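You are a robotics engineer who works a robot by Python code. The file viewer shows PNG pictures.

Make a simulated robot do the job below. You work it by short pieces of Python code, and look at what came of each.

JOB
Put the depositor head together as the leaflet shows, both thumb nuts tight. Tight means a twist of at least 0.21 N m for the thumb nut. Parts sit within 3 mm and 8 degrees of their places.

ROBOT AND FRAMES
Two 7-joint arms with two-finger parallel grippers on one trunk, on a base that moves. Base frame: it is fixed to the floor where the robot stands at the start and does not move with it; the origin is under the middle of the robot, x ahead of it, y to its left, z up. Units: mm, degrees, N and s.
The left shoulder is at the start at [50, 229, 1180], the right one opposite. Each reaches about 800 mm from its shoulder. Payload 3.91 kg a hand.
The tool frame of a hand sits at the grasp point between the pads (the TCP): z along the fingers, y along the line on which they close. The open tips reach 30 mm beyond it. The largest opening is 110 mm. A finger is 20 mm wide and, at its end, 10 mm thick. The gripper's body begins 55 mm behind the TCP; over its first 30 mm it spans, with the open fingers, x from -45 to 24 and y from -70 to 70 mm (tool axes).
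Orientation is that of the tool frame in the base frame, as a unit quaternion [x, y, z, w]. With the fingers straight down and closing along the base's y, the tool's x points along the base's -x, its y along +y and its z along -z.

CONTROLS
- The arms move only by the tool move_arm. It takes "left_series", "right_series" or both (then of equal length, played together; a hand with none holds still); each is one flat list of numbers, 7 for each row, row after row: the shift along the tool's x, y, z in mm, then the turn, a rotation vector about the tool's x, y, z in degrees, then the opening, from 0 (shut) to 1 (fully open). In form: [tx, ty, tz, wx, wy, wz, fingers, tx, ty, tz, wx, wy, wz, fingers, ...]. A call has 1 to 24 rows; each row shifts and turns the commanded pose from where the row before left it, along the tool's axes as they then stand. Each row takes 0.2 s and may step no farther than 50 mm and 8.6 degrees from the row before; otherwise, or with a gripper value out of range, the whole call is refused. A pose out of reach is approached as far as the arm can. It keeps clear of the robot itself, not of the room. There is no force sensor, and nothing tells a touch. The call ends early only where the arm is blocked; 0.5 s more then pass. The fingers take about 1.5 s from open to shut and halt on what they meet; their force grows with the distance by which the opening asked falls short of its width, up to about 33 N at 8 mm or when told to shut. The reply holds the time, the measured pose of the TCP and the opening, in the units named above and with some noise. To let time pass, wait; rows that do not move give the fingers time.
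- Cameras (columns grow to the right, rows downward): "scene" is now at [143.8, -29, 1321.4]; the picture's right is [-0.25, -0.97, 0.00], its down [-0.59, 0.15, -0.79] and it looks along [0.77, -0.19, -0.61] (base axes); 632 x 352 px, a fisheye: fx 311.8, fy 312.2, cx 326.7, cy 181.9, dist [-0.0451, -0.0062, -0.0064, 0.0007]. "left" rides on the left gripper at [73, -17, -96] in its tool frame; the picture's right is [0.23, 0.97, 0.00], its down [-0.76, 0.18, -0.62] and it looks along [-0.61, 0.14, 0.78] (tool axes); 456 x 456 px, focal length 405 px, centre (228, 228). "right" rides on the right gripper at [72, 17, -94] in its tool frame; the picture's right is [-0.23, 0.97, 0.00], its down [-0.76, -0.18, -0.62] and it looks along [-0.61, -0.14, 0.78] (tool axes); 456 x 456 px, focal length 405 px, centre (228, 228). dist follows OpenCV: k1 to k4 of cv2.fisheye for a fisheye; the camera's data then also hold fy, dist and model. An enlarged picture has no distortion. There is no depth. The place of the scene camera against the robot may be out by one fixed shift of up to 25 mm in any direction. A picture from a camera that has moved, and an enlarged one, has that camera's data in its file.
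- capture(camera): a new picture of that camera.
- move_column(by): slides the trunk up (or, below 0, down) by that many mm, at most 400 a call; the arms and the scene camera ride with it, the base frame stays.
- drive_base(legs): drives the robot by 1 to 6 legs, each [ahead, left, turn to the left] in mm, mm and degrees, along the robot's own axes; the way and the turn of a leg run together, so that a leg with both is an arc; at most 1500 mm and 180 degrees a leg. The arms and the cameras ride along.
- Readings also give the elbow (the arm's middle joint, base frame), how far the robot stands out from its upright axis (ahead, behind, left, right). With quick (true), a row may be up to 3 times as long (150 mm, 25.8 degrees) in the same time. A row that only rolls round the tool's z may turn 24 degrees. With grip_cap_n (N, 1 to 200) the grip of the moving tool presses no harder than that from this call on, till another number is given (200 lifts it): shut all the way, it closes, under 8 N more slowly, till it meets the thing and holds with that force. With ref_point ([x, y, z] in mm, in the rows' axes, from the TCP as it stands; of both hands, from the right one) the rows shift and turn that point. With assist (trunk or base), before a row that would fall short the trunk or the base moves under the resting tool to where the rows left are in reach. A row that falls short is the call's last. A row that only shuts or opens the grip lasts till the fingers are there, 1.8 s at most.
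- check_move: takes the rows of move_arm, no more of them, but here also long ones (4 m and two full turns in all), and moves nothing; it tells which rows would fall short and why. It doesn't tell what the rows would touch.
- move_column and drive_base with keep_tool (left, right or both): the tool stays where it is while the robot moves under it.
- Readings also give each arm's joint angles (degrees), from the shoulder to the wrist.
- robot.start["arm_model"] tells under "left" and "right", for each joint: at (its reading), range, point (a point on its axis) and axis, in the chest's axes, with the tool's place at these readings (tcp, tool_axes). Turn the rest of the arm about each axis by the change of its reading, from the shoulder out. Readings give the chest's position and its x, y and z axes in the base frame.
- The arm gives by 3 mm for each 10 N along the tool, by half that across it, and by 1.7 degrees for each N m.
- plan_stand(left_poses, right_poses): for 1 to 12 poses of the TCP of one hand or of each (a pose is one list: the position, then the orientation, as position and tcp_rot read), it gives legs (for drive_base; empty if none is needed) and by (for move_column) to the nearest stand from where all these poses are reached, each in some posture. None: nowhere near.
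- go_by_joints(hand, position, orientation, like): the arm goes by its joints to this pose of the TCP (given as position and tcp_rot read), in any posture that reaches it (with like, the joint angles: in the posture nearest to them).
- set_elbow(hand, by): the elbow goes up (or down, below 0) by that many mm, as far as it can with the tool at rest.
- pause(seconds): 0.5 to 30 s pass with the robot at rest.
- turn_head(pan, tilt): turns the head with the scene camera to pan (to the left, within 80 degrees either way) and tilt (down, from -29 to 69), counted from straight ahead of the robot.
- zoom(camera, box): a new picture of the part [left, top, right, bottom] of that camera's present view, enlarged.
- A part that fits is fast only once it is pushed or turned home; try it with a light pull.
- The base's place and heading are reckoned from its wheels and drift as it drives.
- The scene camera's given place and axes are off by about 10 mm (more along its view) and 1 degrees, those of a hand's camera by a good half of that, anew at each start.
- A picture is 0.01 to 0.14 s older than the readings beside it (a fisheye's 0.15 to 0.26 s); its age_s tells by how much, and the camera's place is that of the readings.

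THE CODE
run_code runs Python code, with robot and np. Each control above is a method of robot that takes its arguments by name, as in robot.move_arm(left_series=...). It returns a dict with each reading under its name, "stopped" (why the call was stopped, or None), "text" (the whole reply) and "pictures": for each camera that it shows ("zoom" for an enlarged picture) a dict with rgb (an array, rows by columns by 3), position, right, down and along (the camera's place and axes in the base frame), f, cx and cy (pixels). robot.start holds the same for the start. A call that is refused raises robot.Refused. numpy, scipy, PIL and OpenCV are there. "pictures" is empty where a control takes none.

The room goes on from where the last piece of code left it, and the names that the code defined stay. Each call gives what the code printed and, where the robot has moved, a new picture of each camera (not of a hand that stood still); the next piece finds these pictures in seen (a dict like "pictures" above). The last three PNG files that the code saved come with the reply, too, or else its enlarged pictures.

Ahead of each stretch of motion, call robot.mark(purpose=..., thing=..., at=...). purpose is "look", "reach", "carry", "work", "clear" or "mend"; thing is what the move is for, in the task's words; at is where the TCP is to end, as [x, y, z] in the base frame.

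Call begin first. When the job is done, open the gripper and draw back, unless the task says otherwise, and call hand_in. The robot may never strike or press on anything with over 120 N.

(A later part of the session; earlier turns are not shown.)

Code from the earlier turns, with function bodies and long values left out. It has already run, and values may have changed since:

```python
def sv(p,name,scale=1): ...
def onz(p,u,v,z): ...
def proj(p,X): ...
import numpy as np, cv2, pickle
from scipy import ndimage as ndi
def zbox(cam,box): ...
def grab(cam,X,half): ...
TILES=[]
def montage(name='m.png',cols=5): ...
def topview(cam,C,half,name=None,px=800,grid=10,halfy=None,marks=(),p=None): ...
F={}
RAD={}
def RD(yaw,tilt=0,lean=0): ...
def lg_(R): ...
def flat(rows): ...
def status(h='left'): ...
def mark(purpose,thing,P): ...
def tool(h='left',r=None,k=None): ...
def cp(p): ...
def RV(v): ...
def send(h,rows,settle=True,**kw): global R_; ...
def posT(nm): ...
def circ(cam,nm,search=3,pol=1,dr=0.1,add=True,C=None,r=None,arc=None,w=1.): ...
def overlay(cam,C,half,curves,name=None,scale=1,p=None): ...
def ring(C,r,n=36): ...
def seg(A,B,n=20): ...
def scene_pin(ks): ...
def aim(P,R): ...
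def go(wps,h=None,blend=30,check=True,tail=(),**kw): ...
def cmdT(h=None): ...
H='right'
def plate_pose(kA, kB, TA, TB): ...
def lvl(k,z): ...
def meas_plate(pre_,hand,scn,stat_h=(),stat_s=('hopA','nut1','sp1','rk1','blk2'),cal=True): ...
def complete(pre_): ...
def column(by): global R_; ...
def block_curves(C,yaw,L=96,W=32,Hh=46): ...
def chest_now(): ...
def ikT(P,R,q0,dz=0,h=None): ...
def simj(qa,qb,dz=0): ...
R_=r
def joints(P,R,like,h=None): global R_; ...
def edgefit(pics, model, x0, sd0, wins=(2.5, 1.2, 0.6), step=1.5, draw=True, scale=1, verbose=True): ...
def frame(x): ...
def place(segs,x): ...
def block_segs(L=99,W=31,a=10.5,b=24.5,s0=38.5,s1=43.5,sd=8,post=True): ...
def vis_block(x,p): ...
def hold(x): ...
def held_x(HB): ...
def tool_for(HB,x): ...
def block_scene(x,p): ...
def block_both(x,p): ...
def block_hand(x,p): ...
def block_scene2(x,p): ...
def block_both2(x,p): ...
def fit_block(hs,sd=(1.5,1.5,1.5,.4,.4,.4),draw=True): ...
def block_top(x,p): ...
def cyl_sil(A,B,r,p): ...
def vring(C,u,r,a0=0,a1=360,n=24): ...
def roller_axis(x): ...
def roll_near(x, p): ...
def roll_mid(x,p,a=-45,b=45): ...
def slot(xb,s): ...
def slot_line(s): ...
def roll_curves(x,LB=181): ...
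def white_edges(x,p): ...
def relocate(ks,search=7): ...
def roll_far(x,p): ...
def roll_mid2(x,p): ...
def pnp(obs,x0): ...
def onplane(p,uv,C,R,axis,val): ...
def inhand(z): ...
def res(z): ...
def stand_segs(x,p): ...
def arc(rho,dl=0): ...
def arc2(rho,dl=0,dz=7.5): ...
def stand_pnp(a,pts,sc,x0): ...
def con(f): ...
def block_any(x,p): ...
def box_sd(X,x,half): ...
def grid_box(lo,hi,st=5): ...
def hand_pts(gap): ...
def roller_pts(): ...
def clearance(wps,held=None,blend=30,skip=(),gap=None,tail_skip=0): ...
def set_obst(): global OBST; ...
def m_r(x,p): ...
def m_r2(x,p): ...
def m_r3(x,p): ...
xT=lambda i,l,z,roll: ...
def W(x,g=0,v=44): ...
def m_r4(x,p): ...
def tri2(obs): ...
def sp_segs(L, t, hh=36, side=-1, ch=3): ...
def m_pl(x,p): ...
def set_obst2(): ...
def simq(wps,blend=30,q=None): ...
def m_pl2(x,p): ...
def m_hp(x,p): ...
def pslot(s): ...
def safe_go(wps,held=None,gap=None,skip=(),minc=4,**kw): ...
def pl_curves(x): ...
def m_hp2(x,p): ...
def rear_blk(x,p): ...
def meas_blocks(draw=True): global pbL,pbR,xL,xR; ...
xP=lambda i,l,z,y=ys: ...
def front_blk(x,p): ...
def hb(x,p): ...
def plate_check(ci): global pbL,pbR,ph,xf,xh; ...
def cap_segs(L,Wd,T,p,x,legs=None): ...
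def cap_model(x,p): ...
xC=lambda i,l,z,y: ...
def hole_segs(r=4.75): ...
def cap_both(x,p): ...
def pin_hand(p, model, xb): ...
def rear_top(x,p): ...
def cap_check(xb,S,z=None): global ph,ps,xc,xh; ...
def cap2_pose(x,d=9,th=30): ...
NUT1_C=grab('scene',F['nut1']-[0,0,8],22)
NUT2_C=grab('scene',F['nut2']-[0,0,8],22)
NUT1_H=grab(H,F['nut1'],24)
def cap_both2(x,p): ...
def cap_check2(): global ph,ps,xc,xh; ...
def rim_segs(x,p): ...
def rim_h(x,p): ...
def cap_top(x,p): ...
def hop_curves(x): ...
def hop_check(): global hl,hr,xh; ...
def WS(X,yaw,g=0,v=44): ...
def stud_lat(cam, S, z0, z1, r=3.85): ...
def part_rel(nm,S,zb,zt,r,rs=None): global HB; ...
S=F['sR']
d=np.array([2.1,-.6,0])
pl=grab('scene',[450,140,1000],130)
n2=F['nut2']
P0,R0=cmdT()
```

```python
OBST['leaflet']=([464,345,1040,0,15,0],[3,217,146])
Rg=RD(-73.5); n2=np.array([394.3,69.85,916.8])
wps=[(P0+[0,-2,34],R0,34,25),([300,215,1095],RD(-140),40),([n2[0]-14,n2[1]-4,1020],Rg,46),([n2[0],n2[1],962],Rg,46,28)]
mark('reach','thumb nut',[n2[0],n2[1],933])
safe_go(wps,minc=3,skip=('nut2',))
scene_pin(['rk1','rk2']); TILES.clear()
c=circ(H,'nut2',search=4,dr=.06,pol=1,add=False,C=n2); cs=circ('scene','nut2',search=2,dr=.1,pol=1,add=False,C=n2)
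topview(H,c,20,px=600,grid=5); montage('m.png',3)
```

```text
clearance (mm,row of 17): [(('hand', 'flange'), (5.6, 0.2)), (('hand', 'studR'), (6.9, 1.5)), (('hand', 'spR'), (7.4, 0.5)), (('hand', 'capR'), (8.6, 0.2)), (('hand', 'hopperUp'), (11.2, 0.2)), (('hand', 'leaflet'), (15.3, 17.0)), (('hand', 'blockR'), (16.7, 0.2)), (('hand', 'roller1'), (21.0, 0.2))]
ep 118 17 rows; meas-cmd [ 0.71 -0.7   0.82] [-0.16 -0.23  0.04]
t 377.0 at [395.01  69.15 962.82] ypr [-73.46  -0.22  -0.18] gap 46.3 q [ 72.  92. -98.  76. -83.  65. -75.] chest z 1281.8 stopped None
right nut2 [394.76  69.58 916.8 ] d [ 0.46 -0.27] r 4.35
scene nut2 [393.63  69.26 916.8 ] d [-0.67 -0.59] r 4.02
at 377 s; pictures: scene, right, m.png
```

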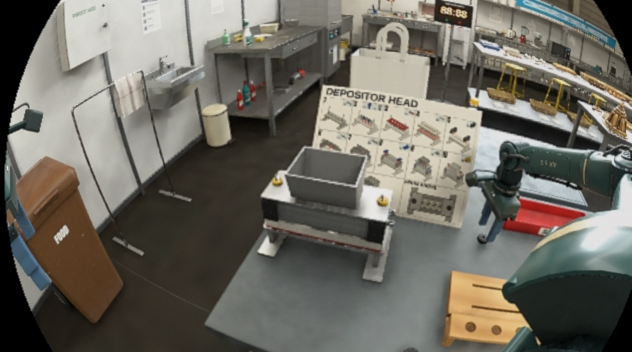

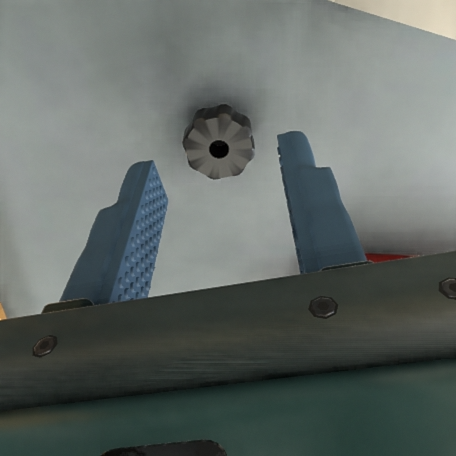

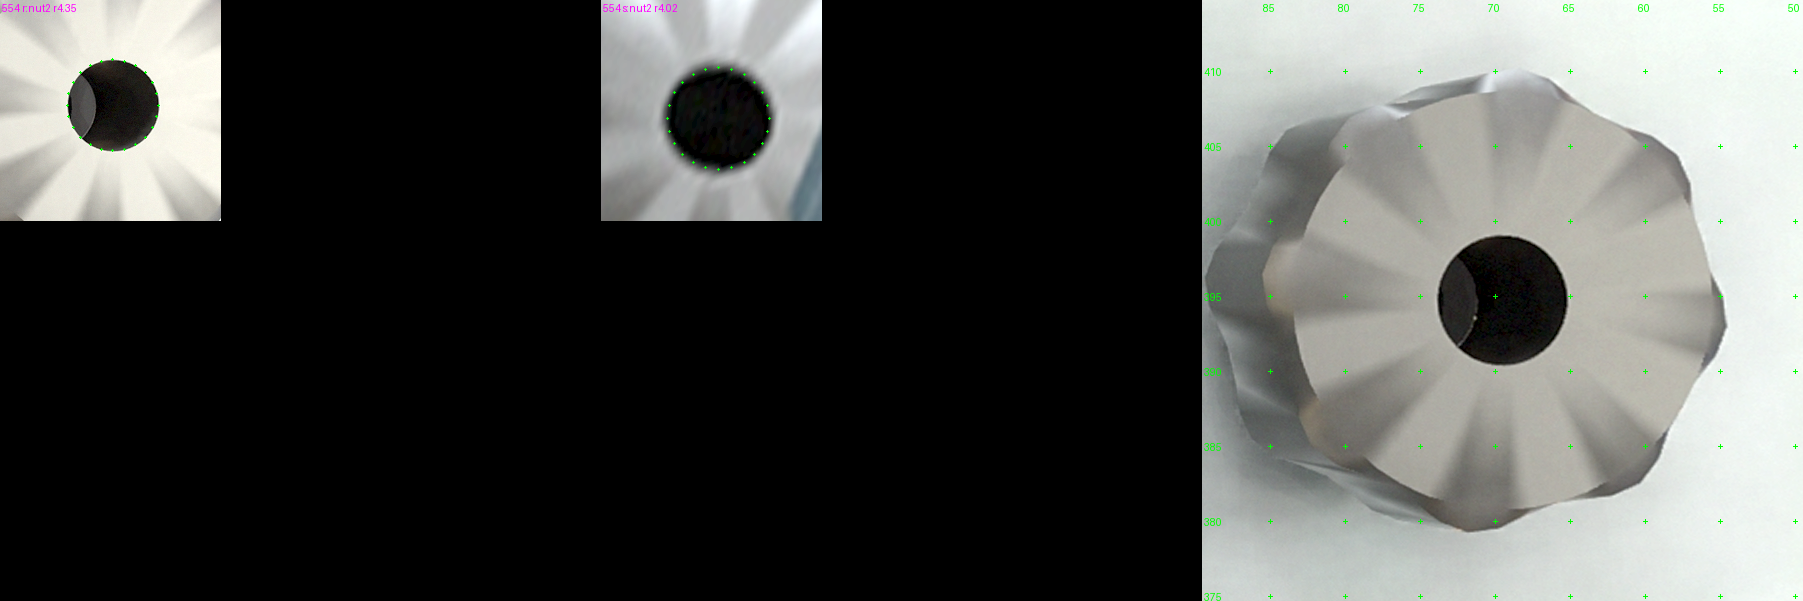

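```python
P,R=aim([c[0],c[1],933.2],RD(-73.9))
go([(P,R,42,12)],tail=[0])
scene_pin(['rk1','rk2']); TILES.clear()
c=circ(H,'nut2',search=3,dr=.06,pol=1,add=False,C=n2); cs=circ('scene','nut2',search=3,dr=.1,pol=1,add=False,C=n2)
P,R=tool(); F['@n']=R.T@(c-P); RAD['@n']=4.3; print(F['@n'], R_['right_finger_gap'])
overlay(H,c,24,[ring(c,4.3)],scale=1.5); montage('m.png',3)
```

```text
ep 119 5 rows; meas-cmd [0.26 0.25 1.33] [-0.11 -0.15  0.51]
t 379.5 at [394.31  70.52 933.71] ypr [-73.39  -0.14  -0.11] gap 26.7 q [  69.   89. -100.   73.  -80.   60.  -76.] chest z 1281.8 stopped None
right nut2 [394.7   70.38 916.8 ] d [0.4  0.53] r 4.34
scene nut2 [394.    69.83 916.8 ] d [-0.3  -0.02] r 3.89
[-0.21  0.29 16.91] 26.7
at 380 s; pictures: scene, right
```

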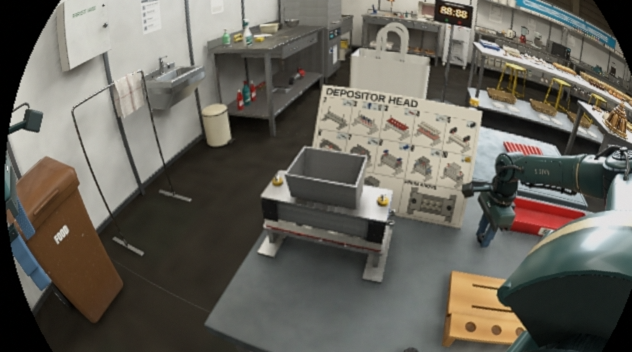

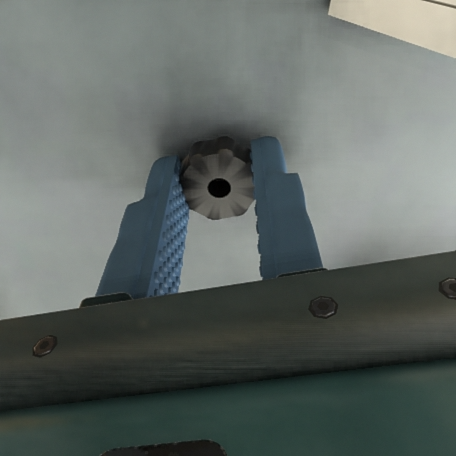

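```python
del OBST['nut2']
HB=(F['@n'].copy(),np.diag([1,-1,-1.])); NPP=grid_box([-15,-15,-17],[15,15,0],3); S=F['sR']; P0,R0=cmdT()
wps=[(P0+[-10,-2,55],R0,0,35),WS([305,215,1100],5),WS([S[0],S[1]-12,1110],45),WS([S[0]+1,S[1],1092],48,0,12)]
mark('carry','thumb nut',[S[0],S[1],1100])
simq(wps)
safe_go(wps,held=NPP,gap=29,skip=('table',),minc=4)
scene_pin(['rk1','rk2']); TILES.clear()
overlay(H,S,25,[ring(S,3),ring(lvl('sR',1055.6),11),ring(posT('@n'),4.3)],scale=1.6); overlay('scene',S,25,[ring(S,3),ring(lvl('sR',1055.6),11),ring(posT('@n'),4.3)],scale=1.15); montage('m.png')
```

```text
[390.  70. 952.] [ 70.  92. -98.  76. -82.  63. -75.] 0.0
[383.  72. 984.] [ 69.  95. -92.  81. -84.  68. -72.] 0.0
[377.  82. 999.] [ 70.  96. -90.  84. -86.  71. -77.] 0.0
[ 369.   96. 1012.] [ 71.  97. -88.  87. -87.  73. -81.] 0.0
[ 361.  110. 1024.] [ 72.  97. -86.  90. -88.  76. -86.] 0.0
[ 354.  124. 1037.] [ 73.  97. -85.  93. -89.  78. -90.] 0.0
[ 346.  138. 1049.] [ 73.  97. -83.  96. -89.  80. -95.] 0.0
[ 339.  152. 1062.] [  74.   96.  -81.   98.  -89.   83. -100.] 0.0
[ 331.  166. 1074.] [  75.   95.  -79.  100.  -89.   86. -104.] 0.0
[ 323.  181. 1087.] [  76.   94.  -78.  102.  -89.   88. -109.] 0.0
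[ 316.  195. 1099.] [  77.   93.  -76.  103.  -89.   91. -114.] 0.0
[ 309.  210. 1110.] [  77.   91.  -74.  104.  -89.   93. -119.] 0.0
[ 304.  227. 1117.] [  78.   88.  -73.  105.  -89.   95. -123.] 0.0
[ 301.  246. 1120.] [  78.   85.  -72.  104.  -89.   96. -128.] 0.0
[ 298.  266. 1122.] [  79.   82.  -72.  103.  -90.   97. -134.] 0.0
[ 295.  286. 1124.] [  80.   78.  -72.  102.  -90.   98. -139.] 0.0
[ 292.  306. 1126.] [  81.   75.  -73.  101.  -91.   98. -145.] 0.0
[ 291.  322. 1123.] [  82.   73.  -75.  100.  -91.   98. -149.] 0.0
[ 291.  328. 1114.] [  82.   71.  -76.   99.  -92.   97. -150.] 0.0
[ 292.  332. 1109.] [  81.   71.  -76.   99.  -92.   96. -151.] 0.0
clearance (mm,row of 20): [(('held', 'studR'), (5.0, 20.0)), (('hand', 'studR'), (12.0, 20.0)), (('hand', 'leaflet'), (15.4, 0.2)), (('hand', 'hopperUp'), (16.0, 20.0)), (('held', 'spR'), (19.4, 20.0)), (('held', 'hopperUp'), (21.8, 20.0)), (('hand', 'spR'), (23.5, 20.0))]
ep 120 20 rows; meas-cmd [-0.99  1.05  0.69] [ 0.   -0.41  0.29]
t 384.4 at [ 290.53  332.69 1109.6 ] ypr [48.29 -0.28  0.3 ] gap 26.7 q [  85.   71.  -82.   99.  -91.   94. -151.] chest z 1285.5 stopped None
at 384 s; pictures: scene, right, m.png
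```

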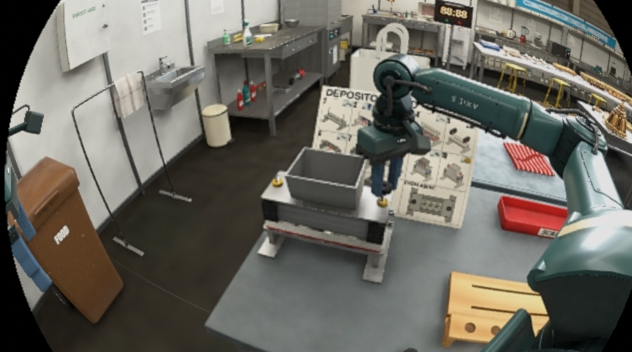

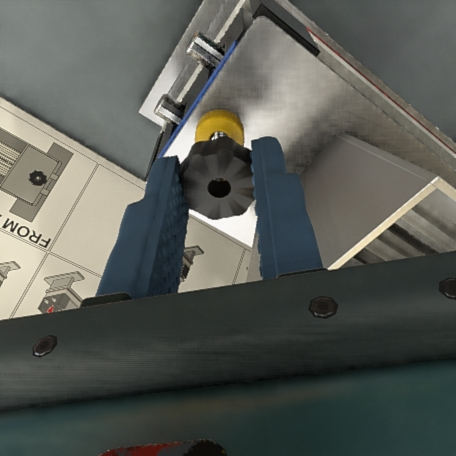

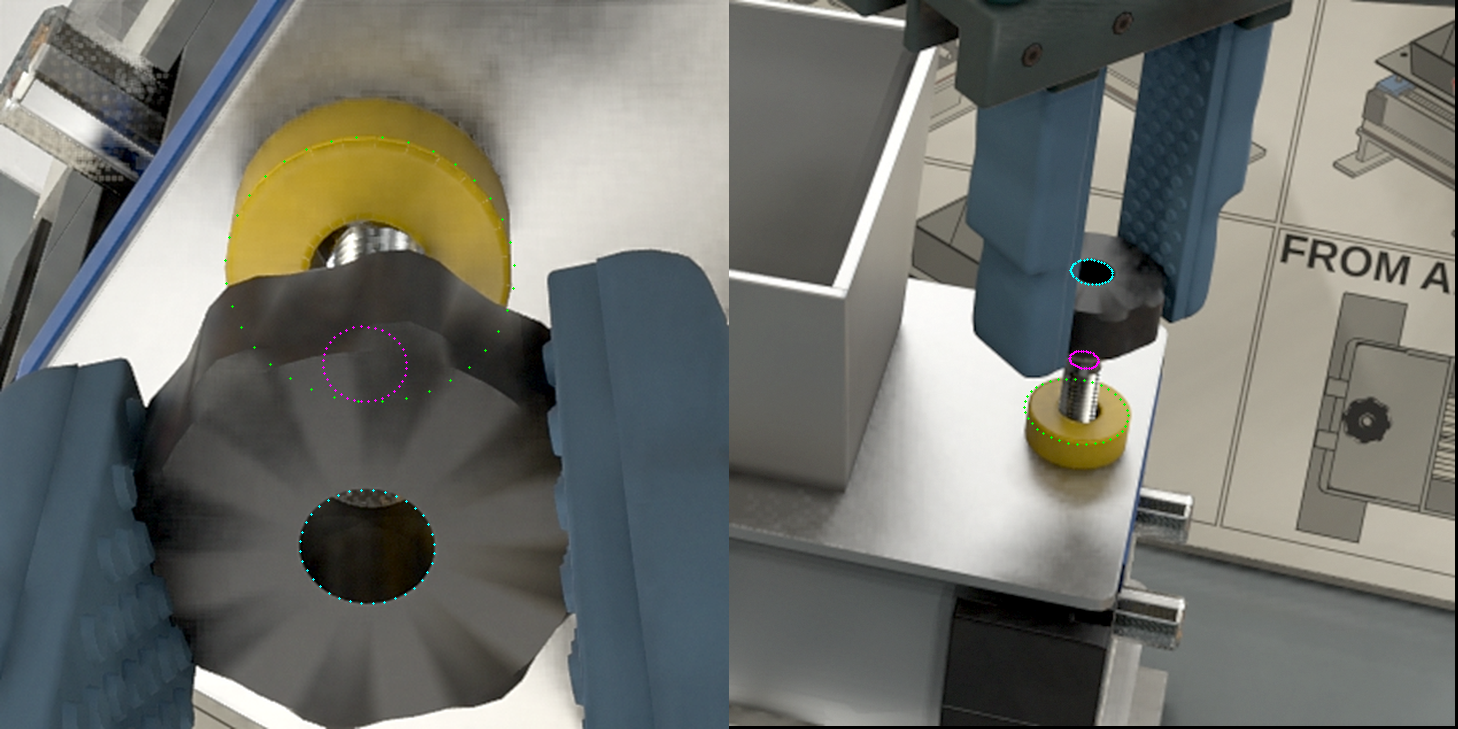

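```python
print(posT('@n'))
X=posT('@n'); T=np.array([290.2,332.35])
P0,R0=cmdT(); d=np.r_[T-X[:2],0]; R1=RD(47.7); R1=RV([0,.3,0])@R1
mark('work','thumb nut',[S[0],S[1],1090])
go([(P0+d+[0,0,-3],R1,0,4),(P0+d+[0,0,-10],R1,0,3)],blend=1)
def nut_look(nm='m.png',S=S):
    scene_pin(['rk1','rk2']); TILES.clear()
    X=posT('@n')
    ch=circ(H,'@n',search=3,dr=.06,pol=1,add=False); cs=circ('scene','@n',search=3,dr=.1,pol=1,add=False,r=4.1); TILES.clear()
    overlay(H,X-[0,0,8],25,[ring(S,3),ring([S[0],S[1],1055.6],11),ring(X,4.3)],scale=1.6); overlay('scene',S,25,[ring(S,3),ring([S[0],S[1],1055.6],11),ring(X,4.3)],scale=1.15); montage(nm)
    print('nut top kin',X.round(2))
nut_look()
```

```text
[ 290.58  333.04 1092.69]
ep 121 5 rows; meas-cmd [-1.36 -0.42  1.28] [-0.13 -0.35  0.18]
t 386.2 at [ 289.79  330.52 1100.2 ] ypr [47.88  0.06  0.12] gap 26.7 q [  84.   71.  -82.   99.  -91.   93. -151.] chest z 1285.5 stopped None
right @n [ 289.7   330.8  1083.28] d [-0.02 -0.04] r 4.34
scene @n [ 289.4   331.26 1083.28] d [-0.32  0.43] r 4.01
nut top kin [ 289.72  330.83 1083.28]
at 386 s; pictures: scene, right, m.png
```

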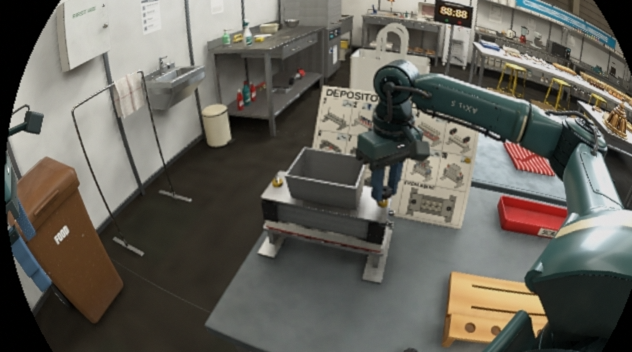

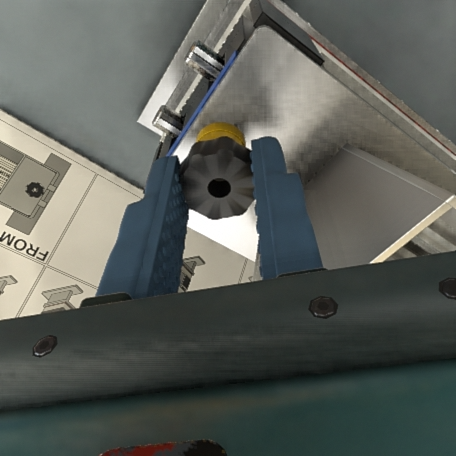

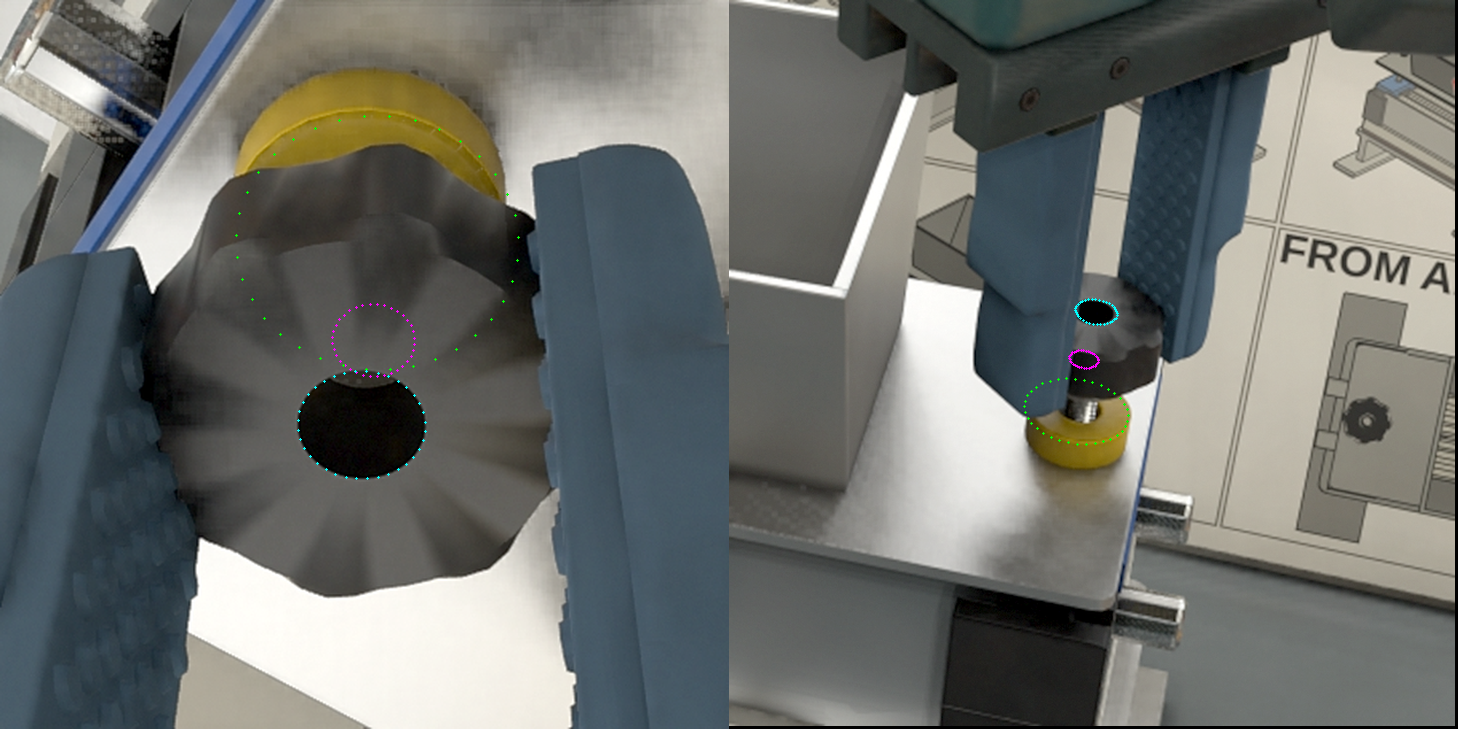

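```python
P0,R0=cmdT(); d=np.array([.6,1.0,0])
go([(P0+d+[0,0,-.5],R0,0,3),(P0+d+[0,0,-6],R0,0,3)],blend=.3)
nut_look()
```

```text
ep 122 4 rows; meas-cmd [-1.78 -0.52  2.67] [-0.09 -0.09  0.13]
t 387.8 at [ 289.97  331.42 1095.59] ypr [47.83  0.21 -0.1 ] gap 26.7 q [  84.   71.  -82.   99.  -92.   92. -151.] chest z 1285.3 stopped None
right @n [ 289.77  331.65 1078.67] d [-0.07 -0.1 ] r 4.34
scene @n [ 288.4   331.64 1078.67] d [-1.43 -0.11] r 4.04
nut top kin [ 289.83  331.75 1078.67]
at 388 s; pictures: scene, right, m.png
```

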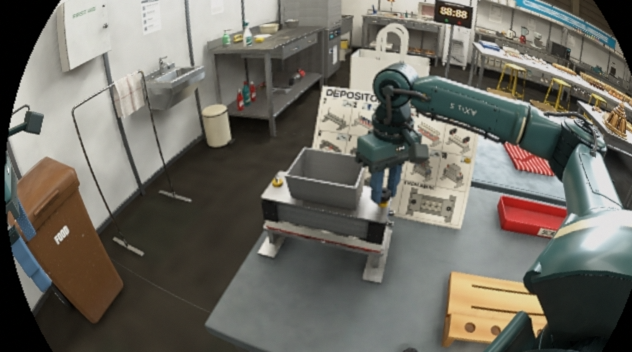

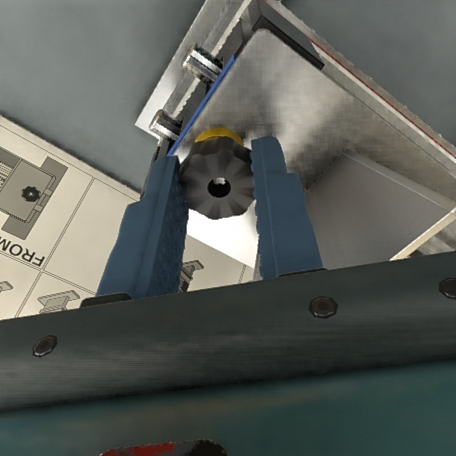

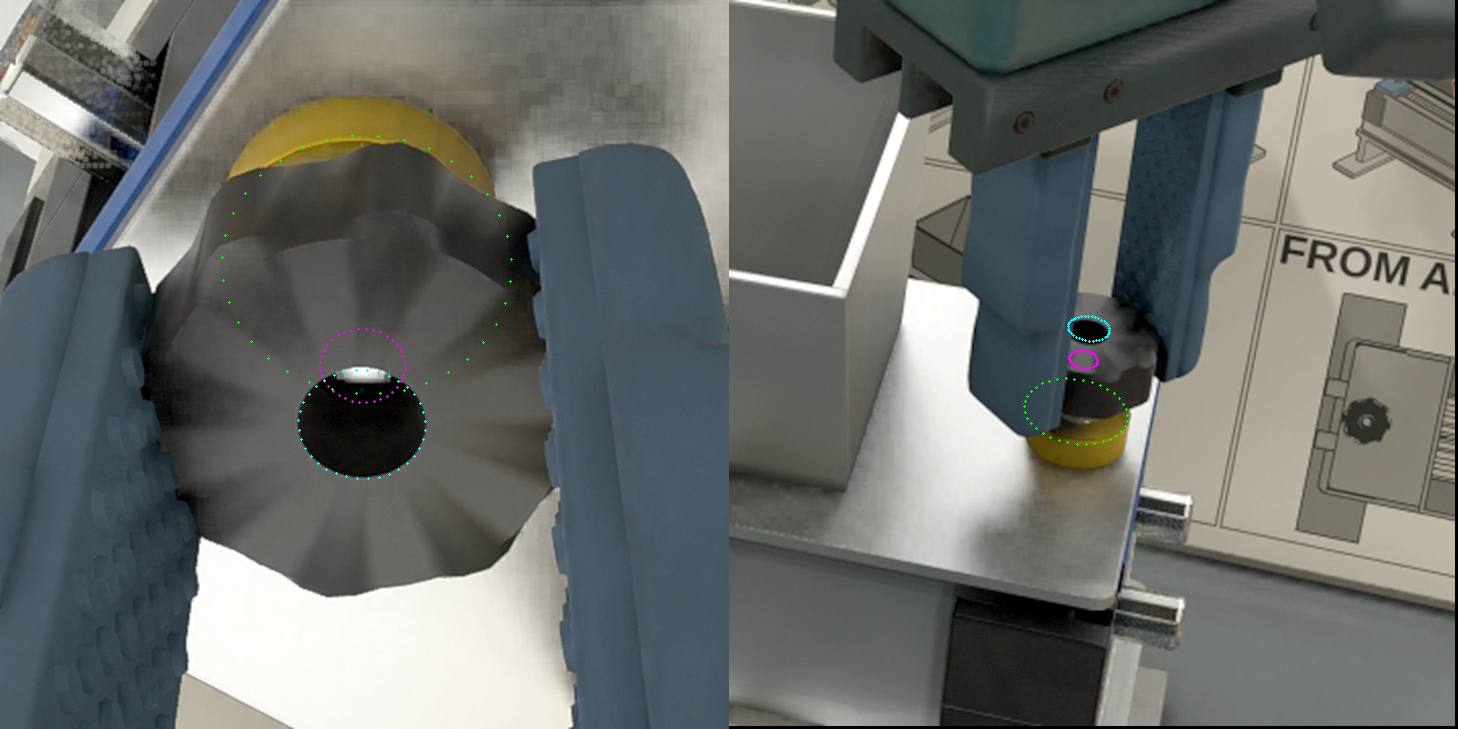

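```python
print(robot.check_move(right_series=flat([[0,0,0.1,0,0,24,0]]*13))['text'])
print(robot.check_move(right_series=flat([[0,0,0,0,0,24,0]]*13))['text'])
P0,R0=cmdT()
pre=list(R0.T@np.array([.6,.3,-1.2]))+[0,0,0,0]
try:
    send(H,[pre]+[[0,0,0.09,0,0,24,0]]*13)
except robot.Refused as e: print('refused',e)
print('meas-cmd',(tool()[0]-cmdT()[0]).round(2),np.degrees(lg_(tool()[1]@cmdT()[1].T)).round(2)); status(H)
nut_look()
```

```text
every row is in reach
every row is in reach
meas-cmd [-2.36 -0.75  3.64] [-0.   -0.26  0.43]
t 391.5 at [ 289.99  331.49 1094.18] ypr [96.13  0.   -0.04] gap 26.7 q [ 82.  71. -81.  99. -92.  92. 161.] chest z 1284.8 stopped None
right @n [ 289.7   331.6  1077.27] d [ 0.04 -0.07] r 4.34
scene @n [ 290.94  334.65 1077.27] d [1.28 2.98] r 4.10
nut top kin [ 289.66  331.67 1077.27]
at 392 s; pictures: scene, right, m.png
```

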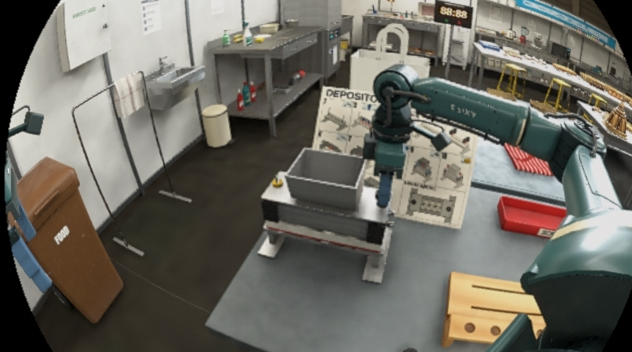

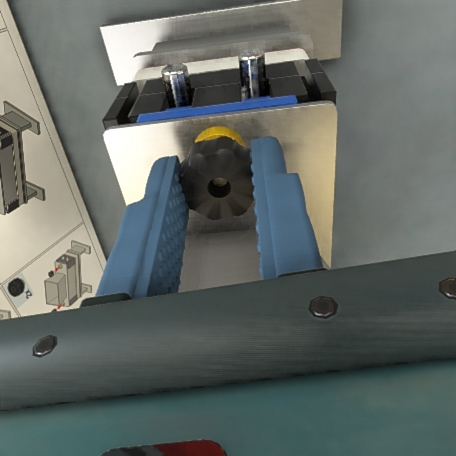

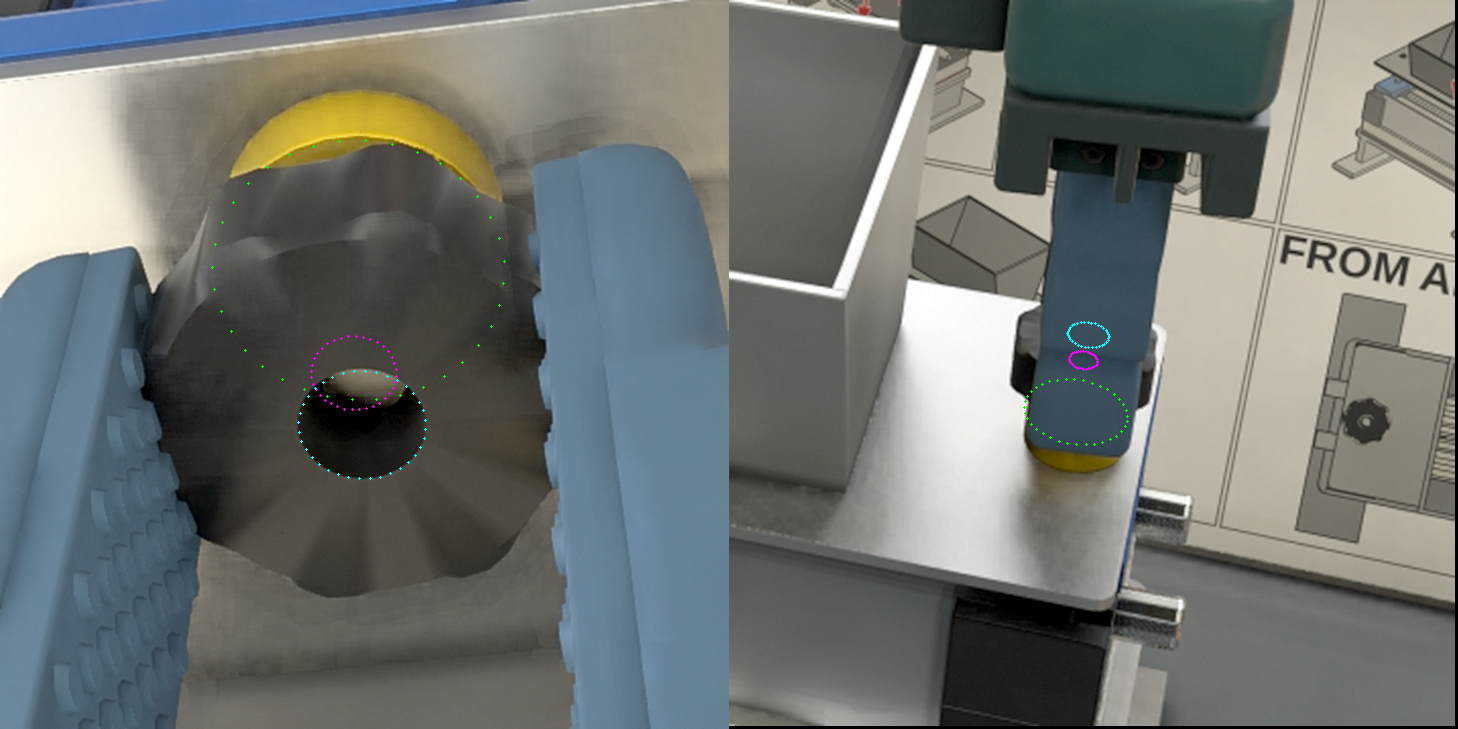

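```python
def lag():
    e=np.degrees(lg_(tool()[1]@cmdT()[1].T)); print('meas-cmd',(tool()[0]-cmdT()[0]).round(2),e.round(2)); status(H); return e[2]
def turn_rows(deg,feed=1.25,g=0,step=22.5):
    n=int(np.ceil(abs(deg)/step-1e-6)); return [[0,0,feed*deg/360/n,0,0,deg/n,g]]*n
def rewind(deg=315,shift=(0,0,0)):
    g=38/110.; rows=turn_rows(-deg,0,g)
    if np.any(shift):
        R0=cmdT()[1]; rows=[list(R0.T@np.array(shift,float))+[0,0,0,g]]+rows
    return [[0]*6+[g]]+rows+[[0]*6+[0]]
def depth(S,z0=None,name='m.png'):
    # stud tip below the nut's top, from the hand picture
    X=posT('@n'); TILES.clear()
    c=circ(H,'@n',search=3.5,dr=.06,pol=1,add=False); TILES.clear()
    p=grab(H,c,9); o=cp(p)['position']; d=np.r_[(c-o)[:2],0]; d/=np.linalg.norm(d); l=np.array([-d[1],d[0],0])
    t=np.arange(-6,6,.02); img=ndi.gaussian_filter(p['rgb'].astype(float).sum(2),2)
    prof=0
    for s in(-.6,-.3,0,.3,.6):
        uv=proj(cp(p),c+np.outer(t,d)+s*l); prof=prof+ndi.map_coordinates(img,[uv[:,1]-.5,uv[:,0]-.5],order=1)
    g=np.gradient(prof); m=(t>-3.6)&(t<3.8); k=np.argmin(np.where(m,g,0)); tan=np.linalg.norm((c-o)[:2]+t[k]*d[:2])/(o-c)[2]
    dep=(2.95-t[k])/tan; print('stud tip below nut top %.2f -> nut top z %.2f'%(dep,S[2]+dep))
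    overlay(None,None,None,[ring(c,4.3),ring(c-[0,0,dep],2.95)],p=p,scale=1.3); overlay('scene',S,25,[ring([S[0],S[1],1055.6],11)],scale=1); montage(name)
    return dep
d1=depth(S,name='m0.png')
send(H,rewind(315,(-.9,-.2,0)),settle=False); lag()
send(H,turn_rows(315)); lag()
F['@n'][2]=tool()[0][2]-(1069.8+d1-1.1)
d2=depth(S)
```

```text
right @n [ 289.69  331.61 1077.27] d [ 0.03 -0.06] r 4.34
stud tip below nut top 8.77 -> nut top z 1078.58
meas-cmd [-0.98  0.51  0.9 ] [-0.   -0.13  0.43]
t 396.1 at [ 290.46  332.55 1091.44] ypr [51.13  0.11 -0.13] gap 26.8 q [  84.   71.  -83.   99.  -92.   92. -154.] chest z 1283.3 stopped None
meas-cmd [-1.46  0.34  0.34] [-0.01 -0.26  0.31]
t 399.8 at [ 289.98  332.38 1089.79] ypr [96.01  0.01 -0.05] gap 26.7 q [ 80.  71. -78.  99. -93.  92. 161.] chest z 1285.8 stopped None
right @n [ 289.53  330.46 1077.48] d [-0.13 -2.1 ] r 4.27
stud tip below nut top 6.46 -> nut top z 1076.27
at 400 s; pictures: scene, right, m0.png, m.png
```

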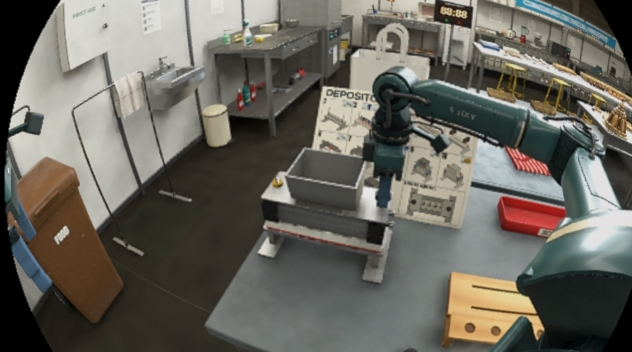

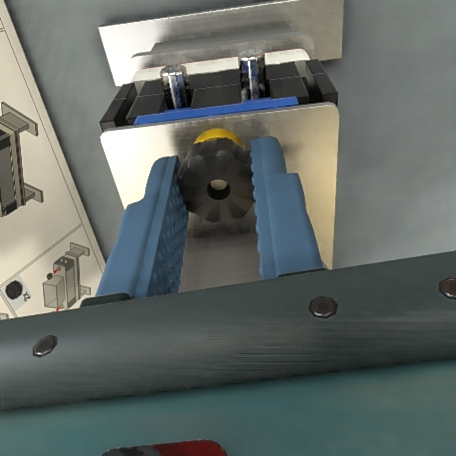

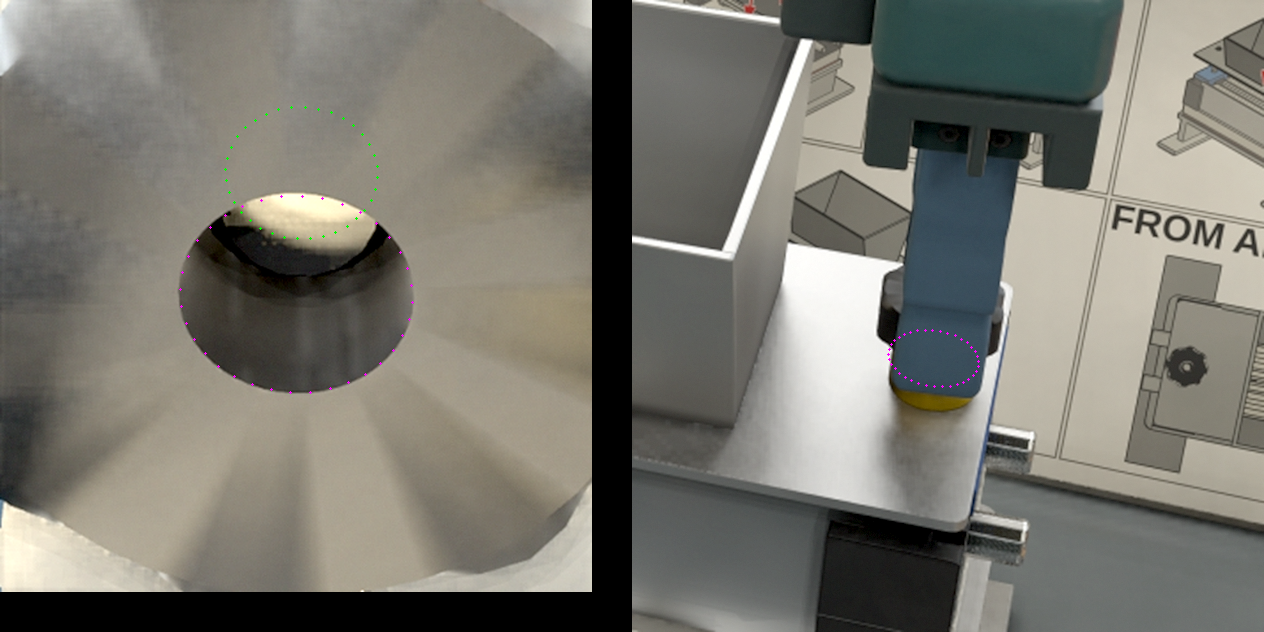

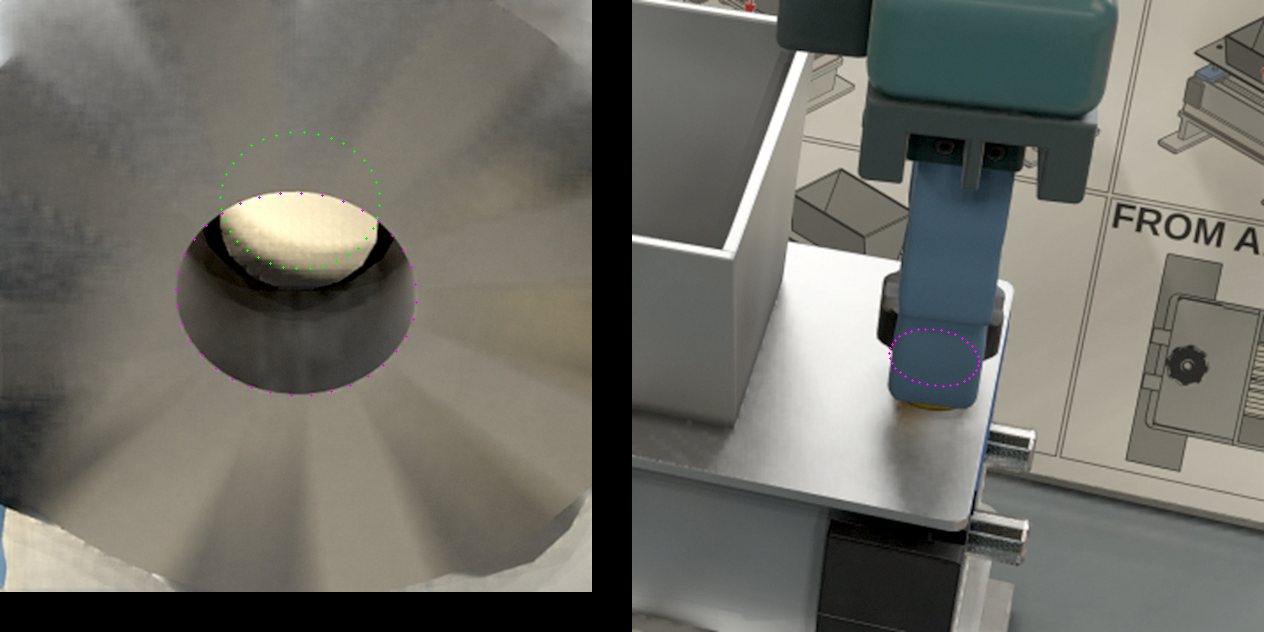

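```python
def depth(S,name='m.png'):
    TILES.clear(); c=circ(H,'@n',search=3.5,dr=.06,pol=1,add=False); TILES.clear()
    p=grab(H,c,9)
    curves=[ring(c,4.3)]+[ring(c-[0,0,dd],2.95,n=60) for dd in(2,3,4,5)]
    overlay(None,None,None,curves,p=p,scale=1.7); overlay('scene',S,25,[ring([S[0],S[1],1055.6],11)],scale=1.2); montage(name)
def yawlag(n=4):
    e=[];g=[];z=[]
    for i in range(n):
        r=robot.capture(camera=H) if False else None
    return lag()
send(H,rewind(315),settle=False); lag()
send(H,turn_rows(315)); lag()
F['@n'][2]=tool()[0][2]-1073.8
depth(S)
```

```text
meas-cmd [-0.67  0.08  0.14] [ 0.17 -0.36  0.32]
t 404.2 at [ 290.77  332.12 1089.59] ypr [51.02 -0.17 -0.06] gap 26.8 q [  82.   71.  -81.   99.  -92.   92. -154.] chest z 1285.6 stopped None
meas-cmd [-0.74 -0.01  0.48] [ 0.06 -0.26  0.26]
t 408.0 at [ 290.7   332.03 1088.84] ypr [95.96 -0.06 -0.03] gap 26.7 q [ 82.  71. -82.  99. -92.  91. 161.] chest z 1287.2 stopped None
right @n [ 290.53  332.35 1073.8 ] d [0.16 0.13] r 4.38
at 408 s; pictures: scene, m.png
```

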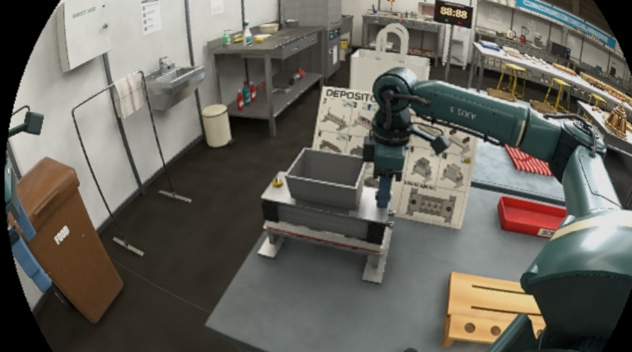

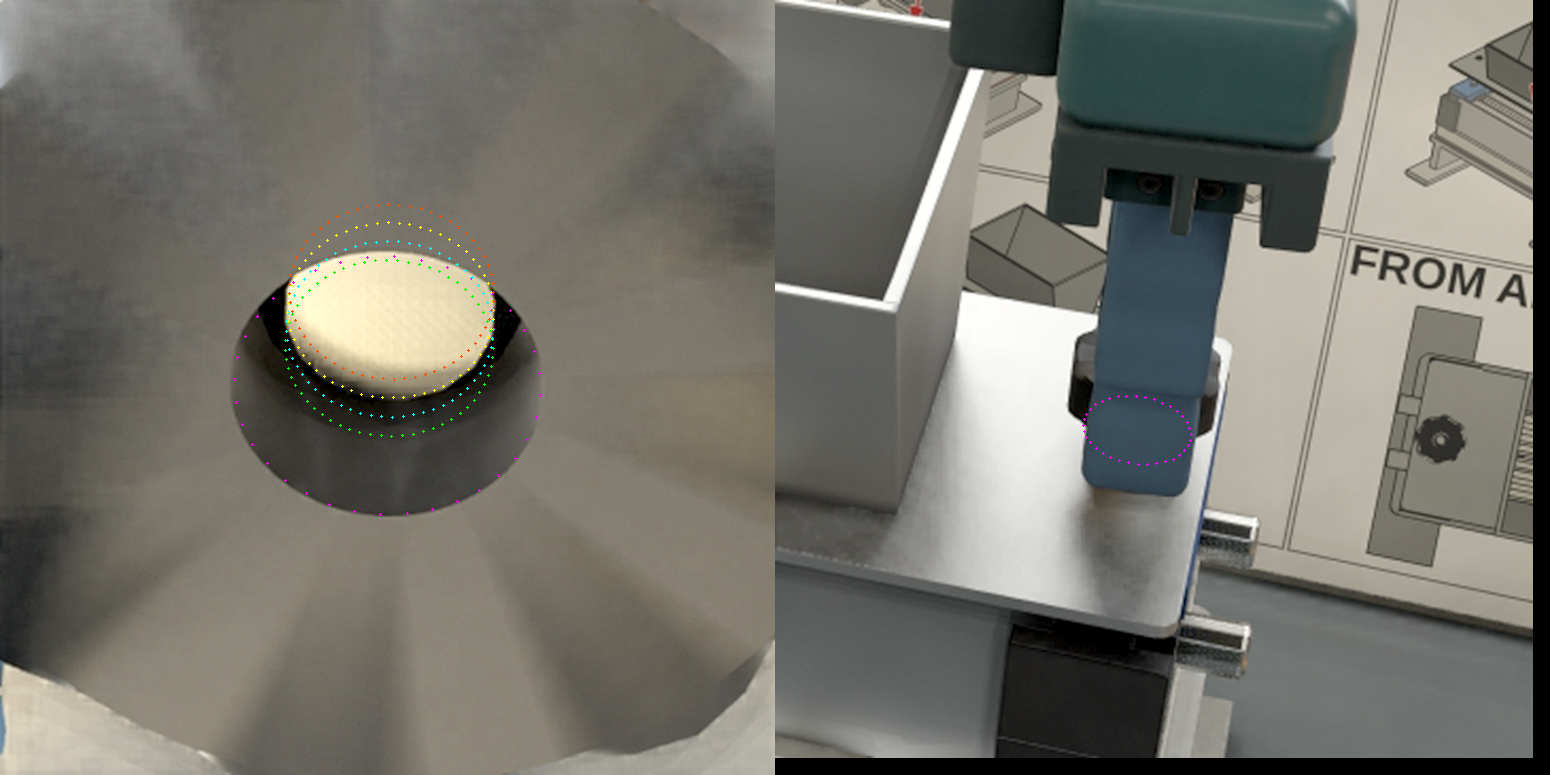

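```python
def step(deg):
    send(H,turn_rows(deg)); e=np.degrees(lg_(tool()[1]@cmdT()[1].T))[2]
    print('turn',deg,'lag %.2f'%e,'gap',R_['right_finger_gap'],'dz %.2f'%(tool()[0]-cmdT()[0])[2],'q7',round(R_['right_joint angles'][6],1),'stopped',R_['stopped']); return e,R_['right_finger_gap']
send(H,rewind(315),settle=False); lag()
for a in(135,45,45,45,45):
    e,g=step(a)
    if e>0.62 or g>27.1 or R_['stopped']: break
F['@n'][2]=tool()[0][2]-1073
depth(S)
```

```text
meas-cmd [-1.02 -0.56  0.54] [ 0.17 -0.14  0.49]
t 412.1 at [ 290.42  331.48 1088.89] ypr [51.19 -0.03 -0.23] gap 26.8 q [  82.   71.  -81.   99.  -92.   91. -154.] chest z 1287.0 stopped None
turn 135 lag 0.07 gap 26.8 dz -0.02 q7 -18.6 stopped None
turn 45 lag 0.19 gap 26.8 dz 0.44 q7 26.3 stopped None
turn 45 lag 0.38 gap 26.8 dz 0.02 q7 71.2 stopped None
turn 45 lag 0.19 gap 26.8 dz 0.01 q7 116.4 stopped None
turn 45 lag 0.36 gap 26.7 dz 0.06 q7 161.3 stopped None
right @n [ 290.48  333.37 1073.  ] d [ 0.14 -0.24] r 4.36
at 420 s; pictures: scene, m.png
```

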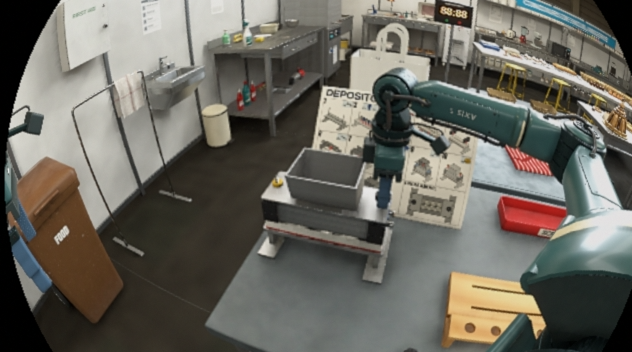

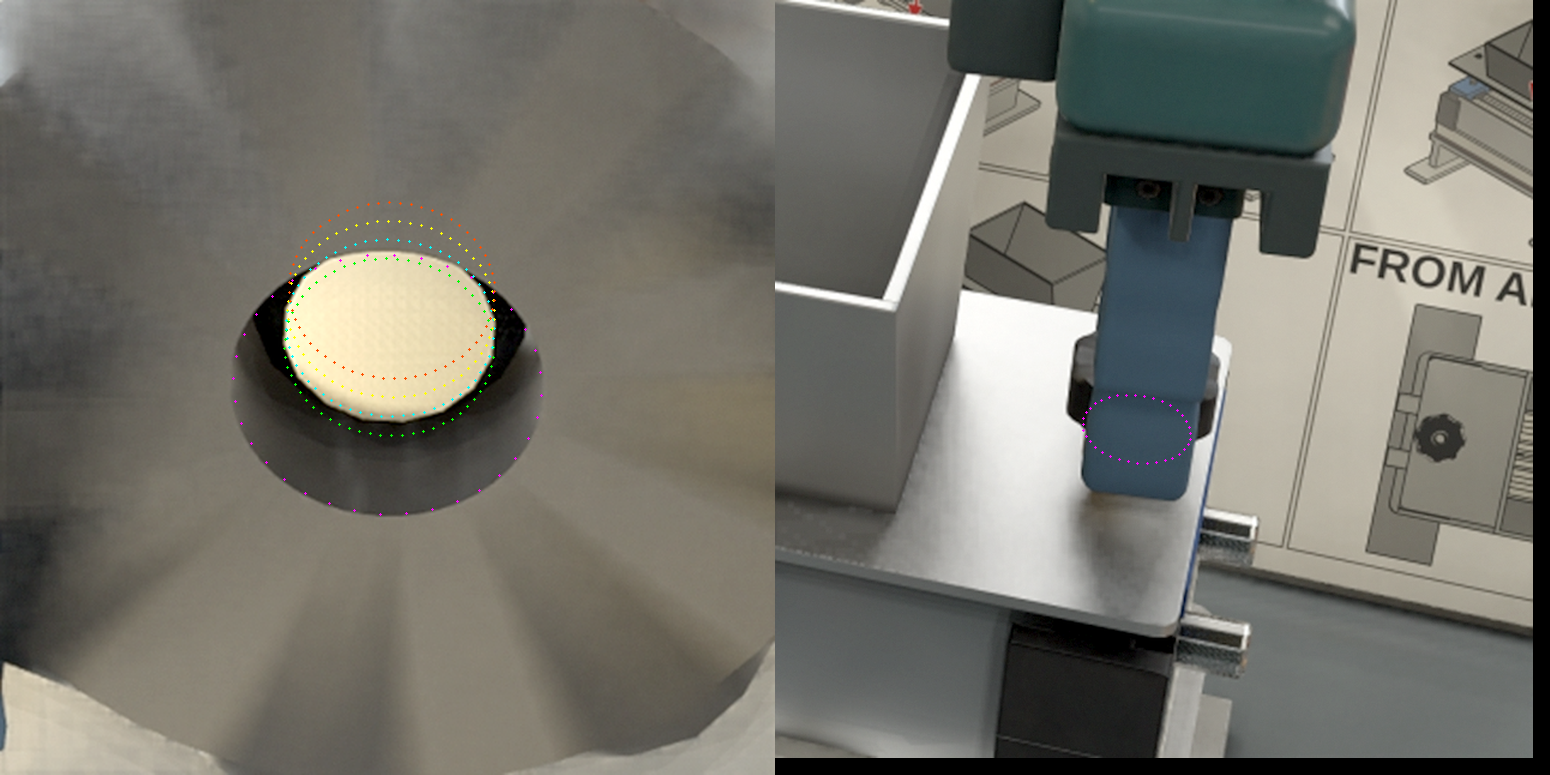

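```python
send(H,rewind(315),settle=False); lag()
for a in[30]*10:
    e,g=step(a)
    if e>0.62 or g>27.1 or R_['stopped']: break
F['@n'][2]=tool()[0][2]-1072.3
depth(S)
```

```text
meas-cmd [-0.72  1.14 -0.53] [-0.01 -0.22  0.39]
t 423.8 at [ 290.71  333.18 1086.73] ypr [51.09  0.06 -0.06] gap 26.8 q [  82.   71.  -82.   99.  -92.   91. -154.] chest z 1286.2 stopped None
turn 30 lag 0.11 gap 26.8 dz -0.52 q7 -123.8 stopped None
turn 30 lag -0.16 gap 26.8 dz -0.44 q7 -93.5 stopped None
turn 30 lag 0.23 gap 26.8 dz -0.58 q7 -63.8 stopped None
turn 30 lag 0.21 gap 26.8 dz -0.36 q7 -33.8 stopped None
turn 30 lag 0.08 gap 26.8 dz 0.25 q7 -3.6 stopped None
turn 30 lag 0.17 gap 26.8 dz 0.56 q7 26.4 stopped None
turn 30 lag 0.29 gap 26.7 dz -0.12 q7 56.1 stopped None
turn 30 lag 1.20 gap 26.8 dz 0.34 q7 85.3 stopped None
right @n [ 290.79  331.83 1072.3 ] d [ 0.62 -0.11] r 3.81
at 434 s; pictures: scene, right, m.png
```

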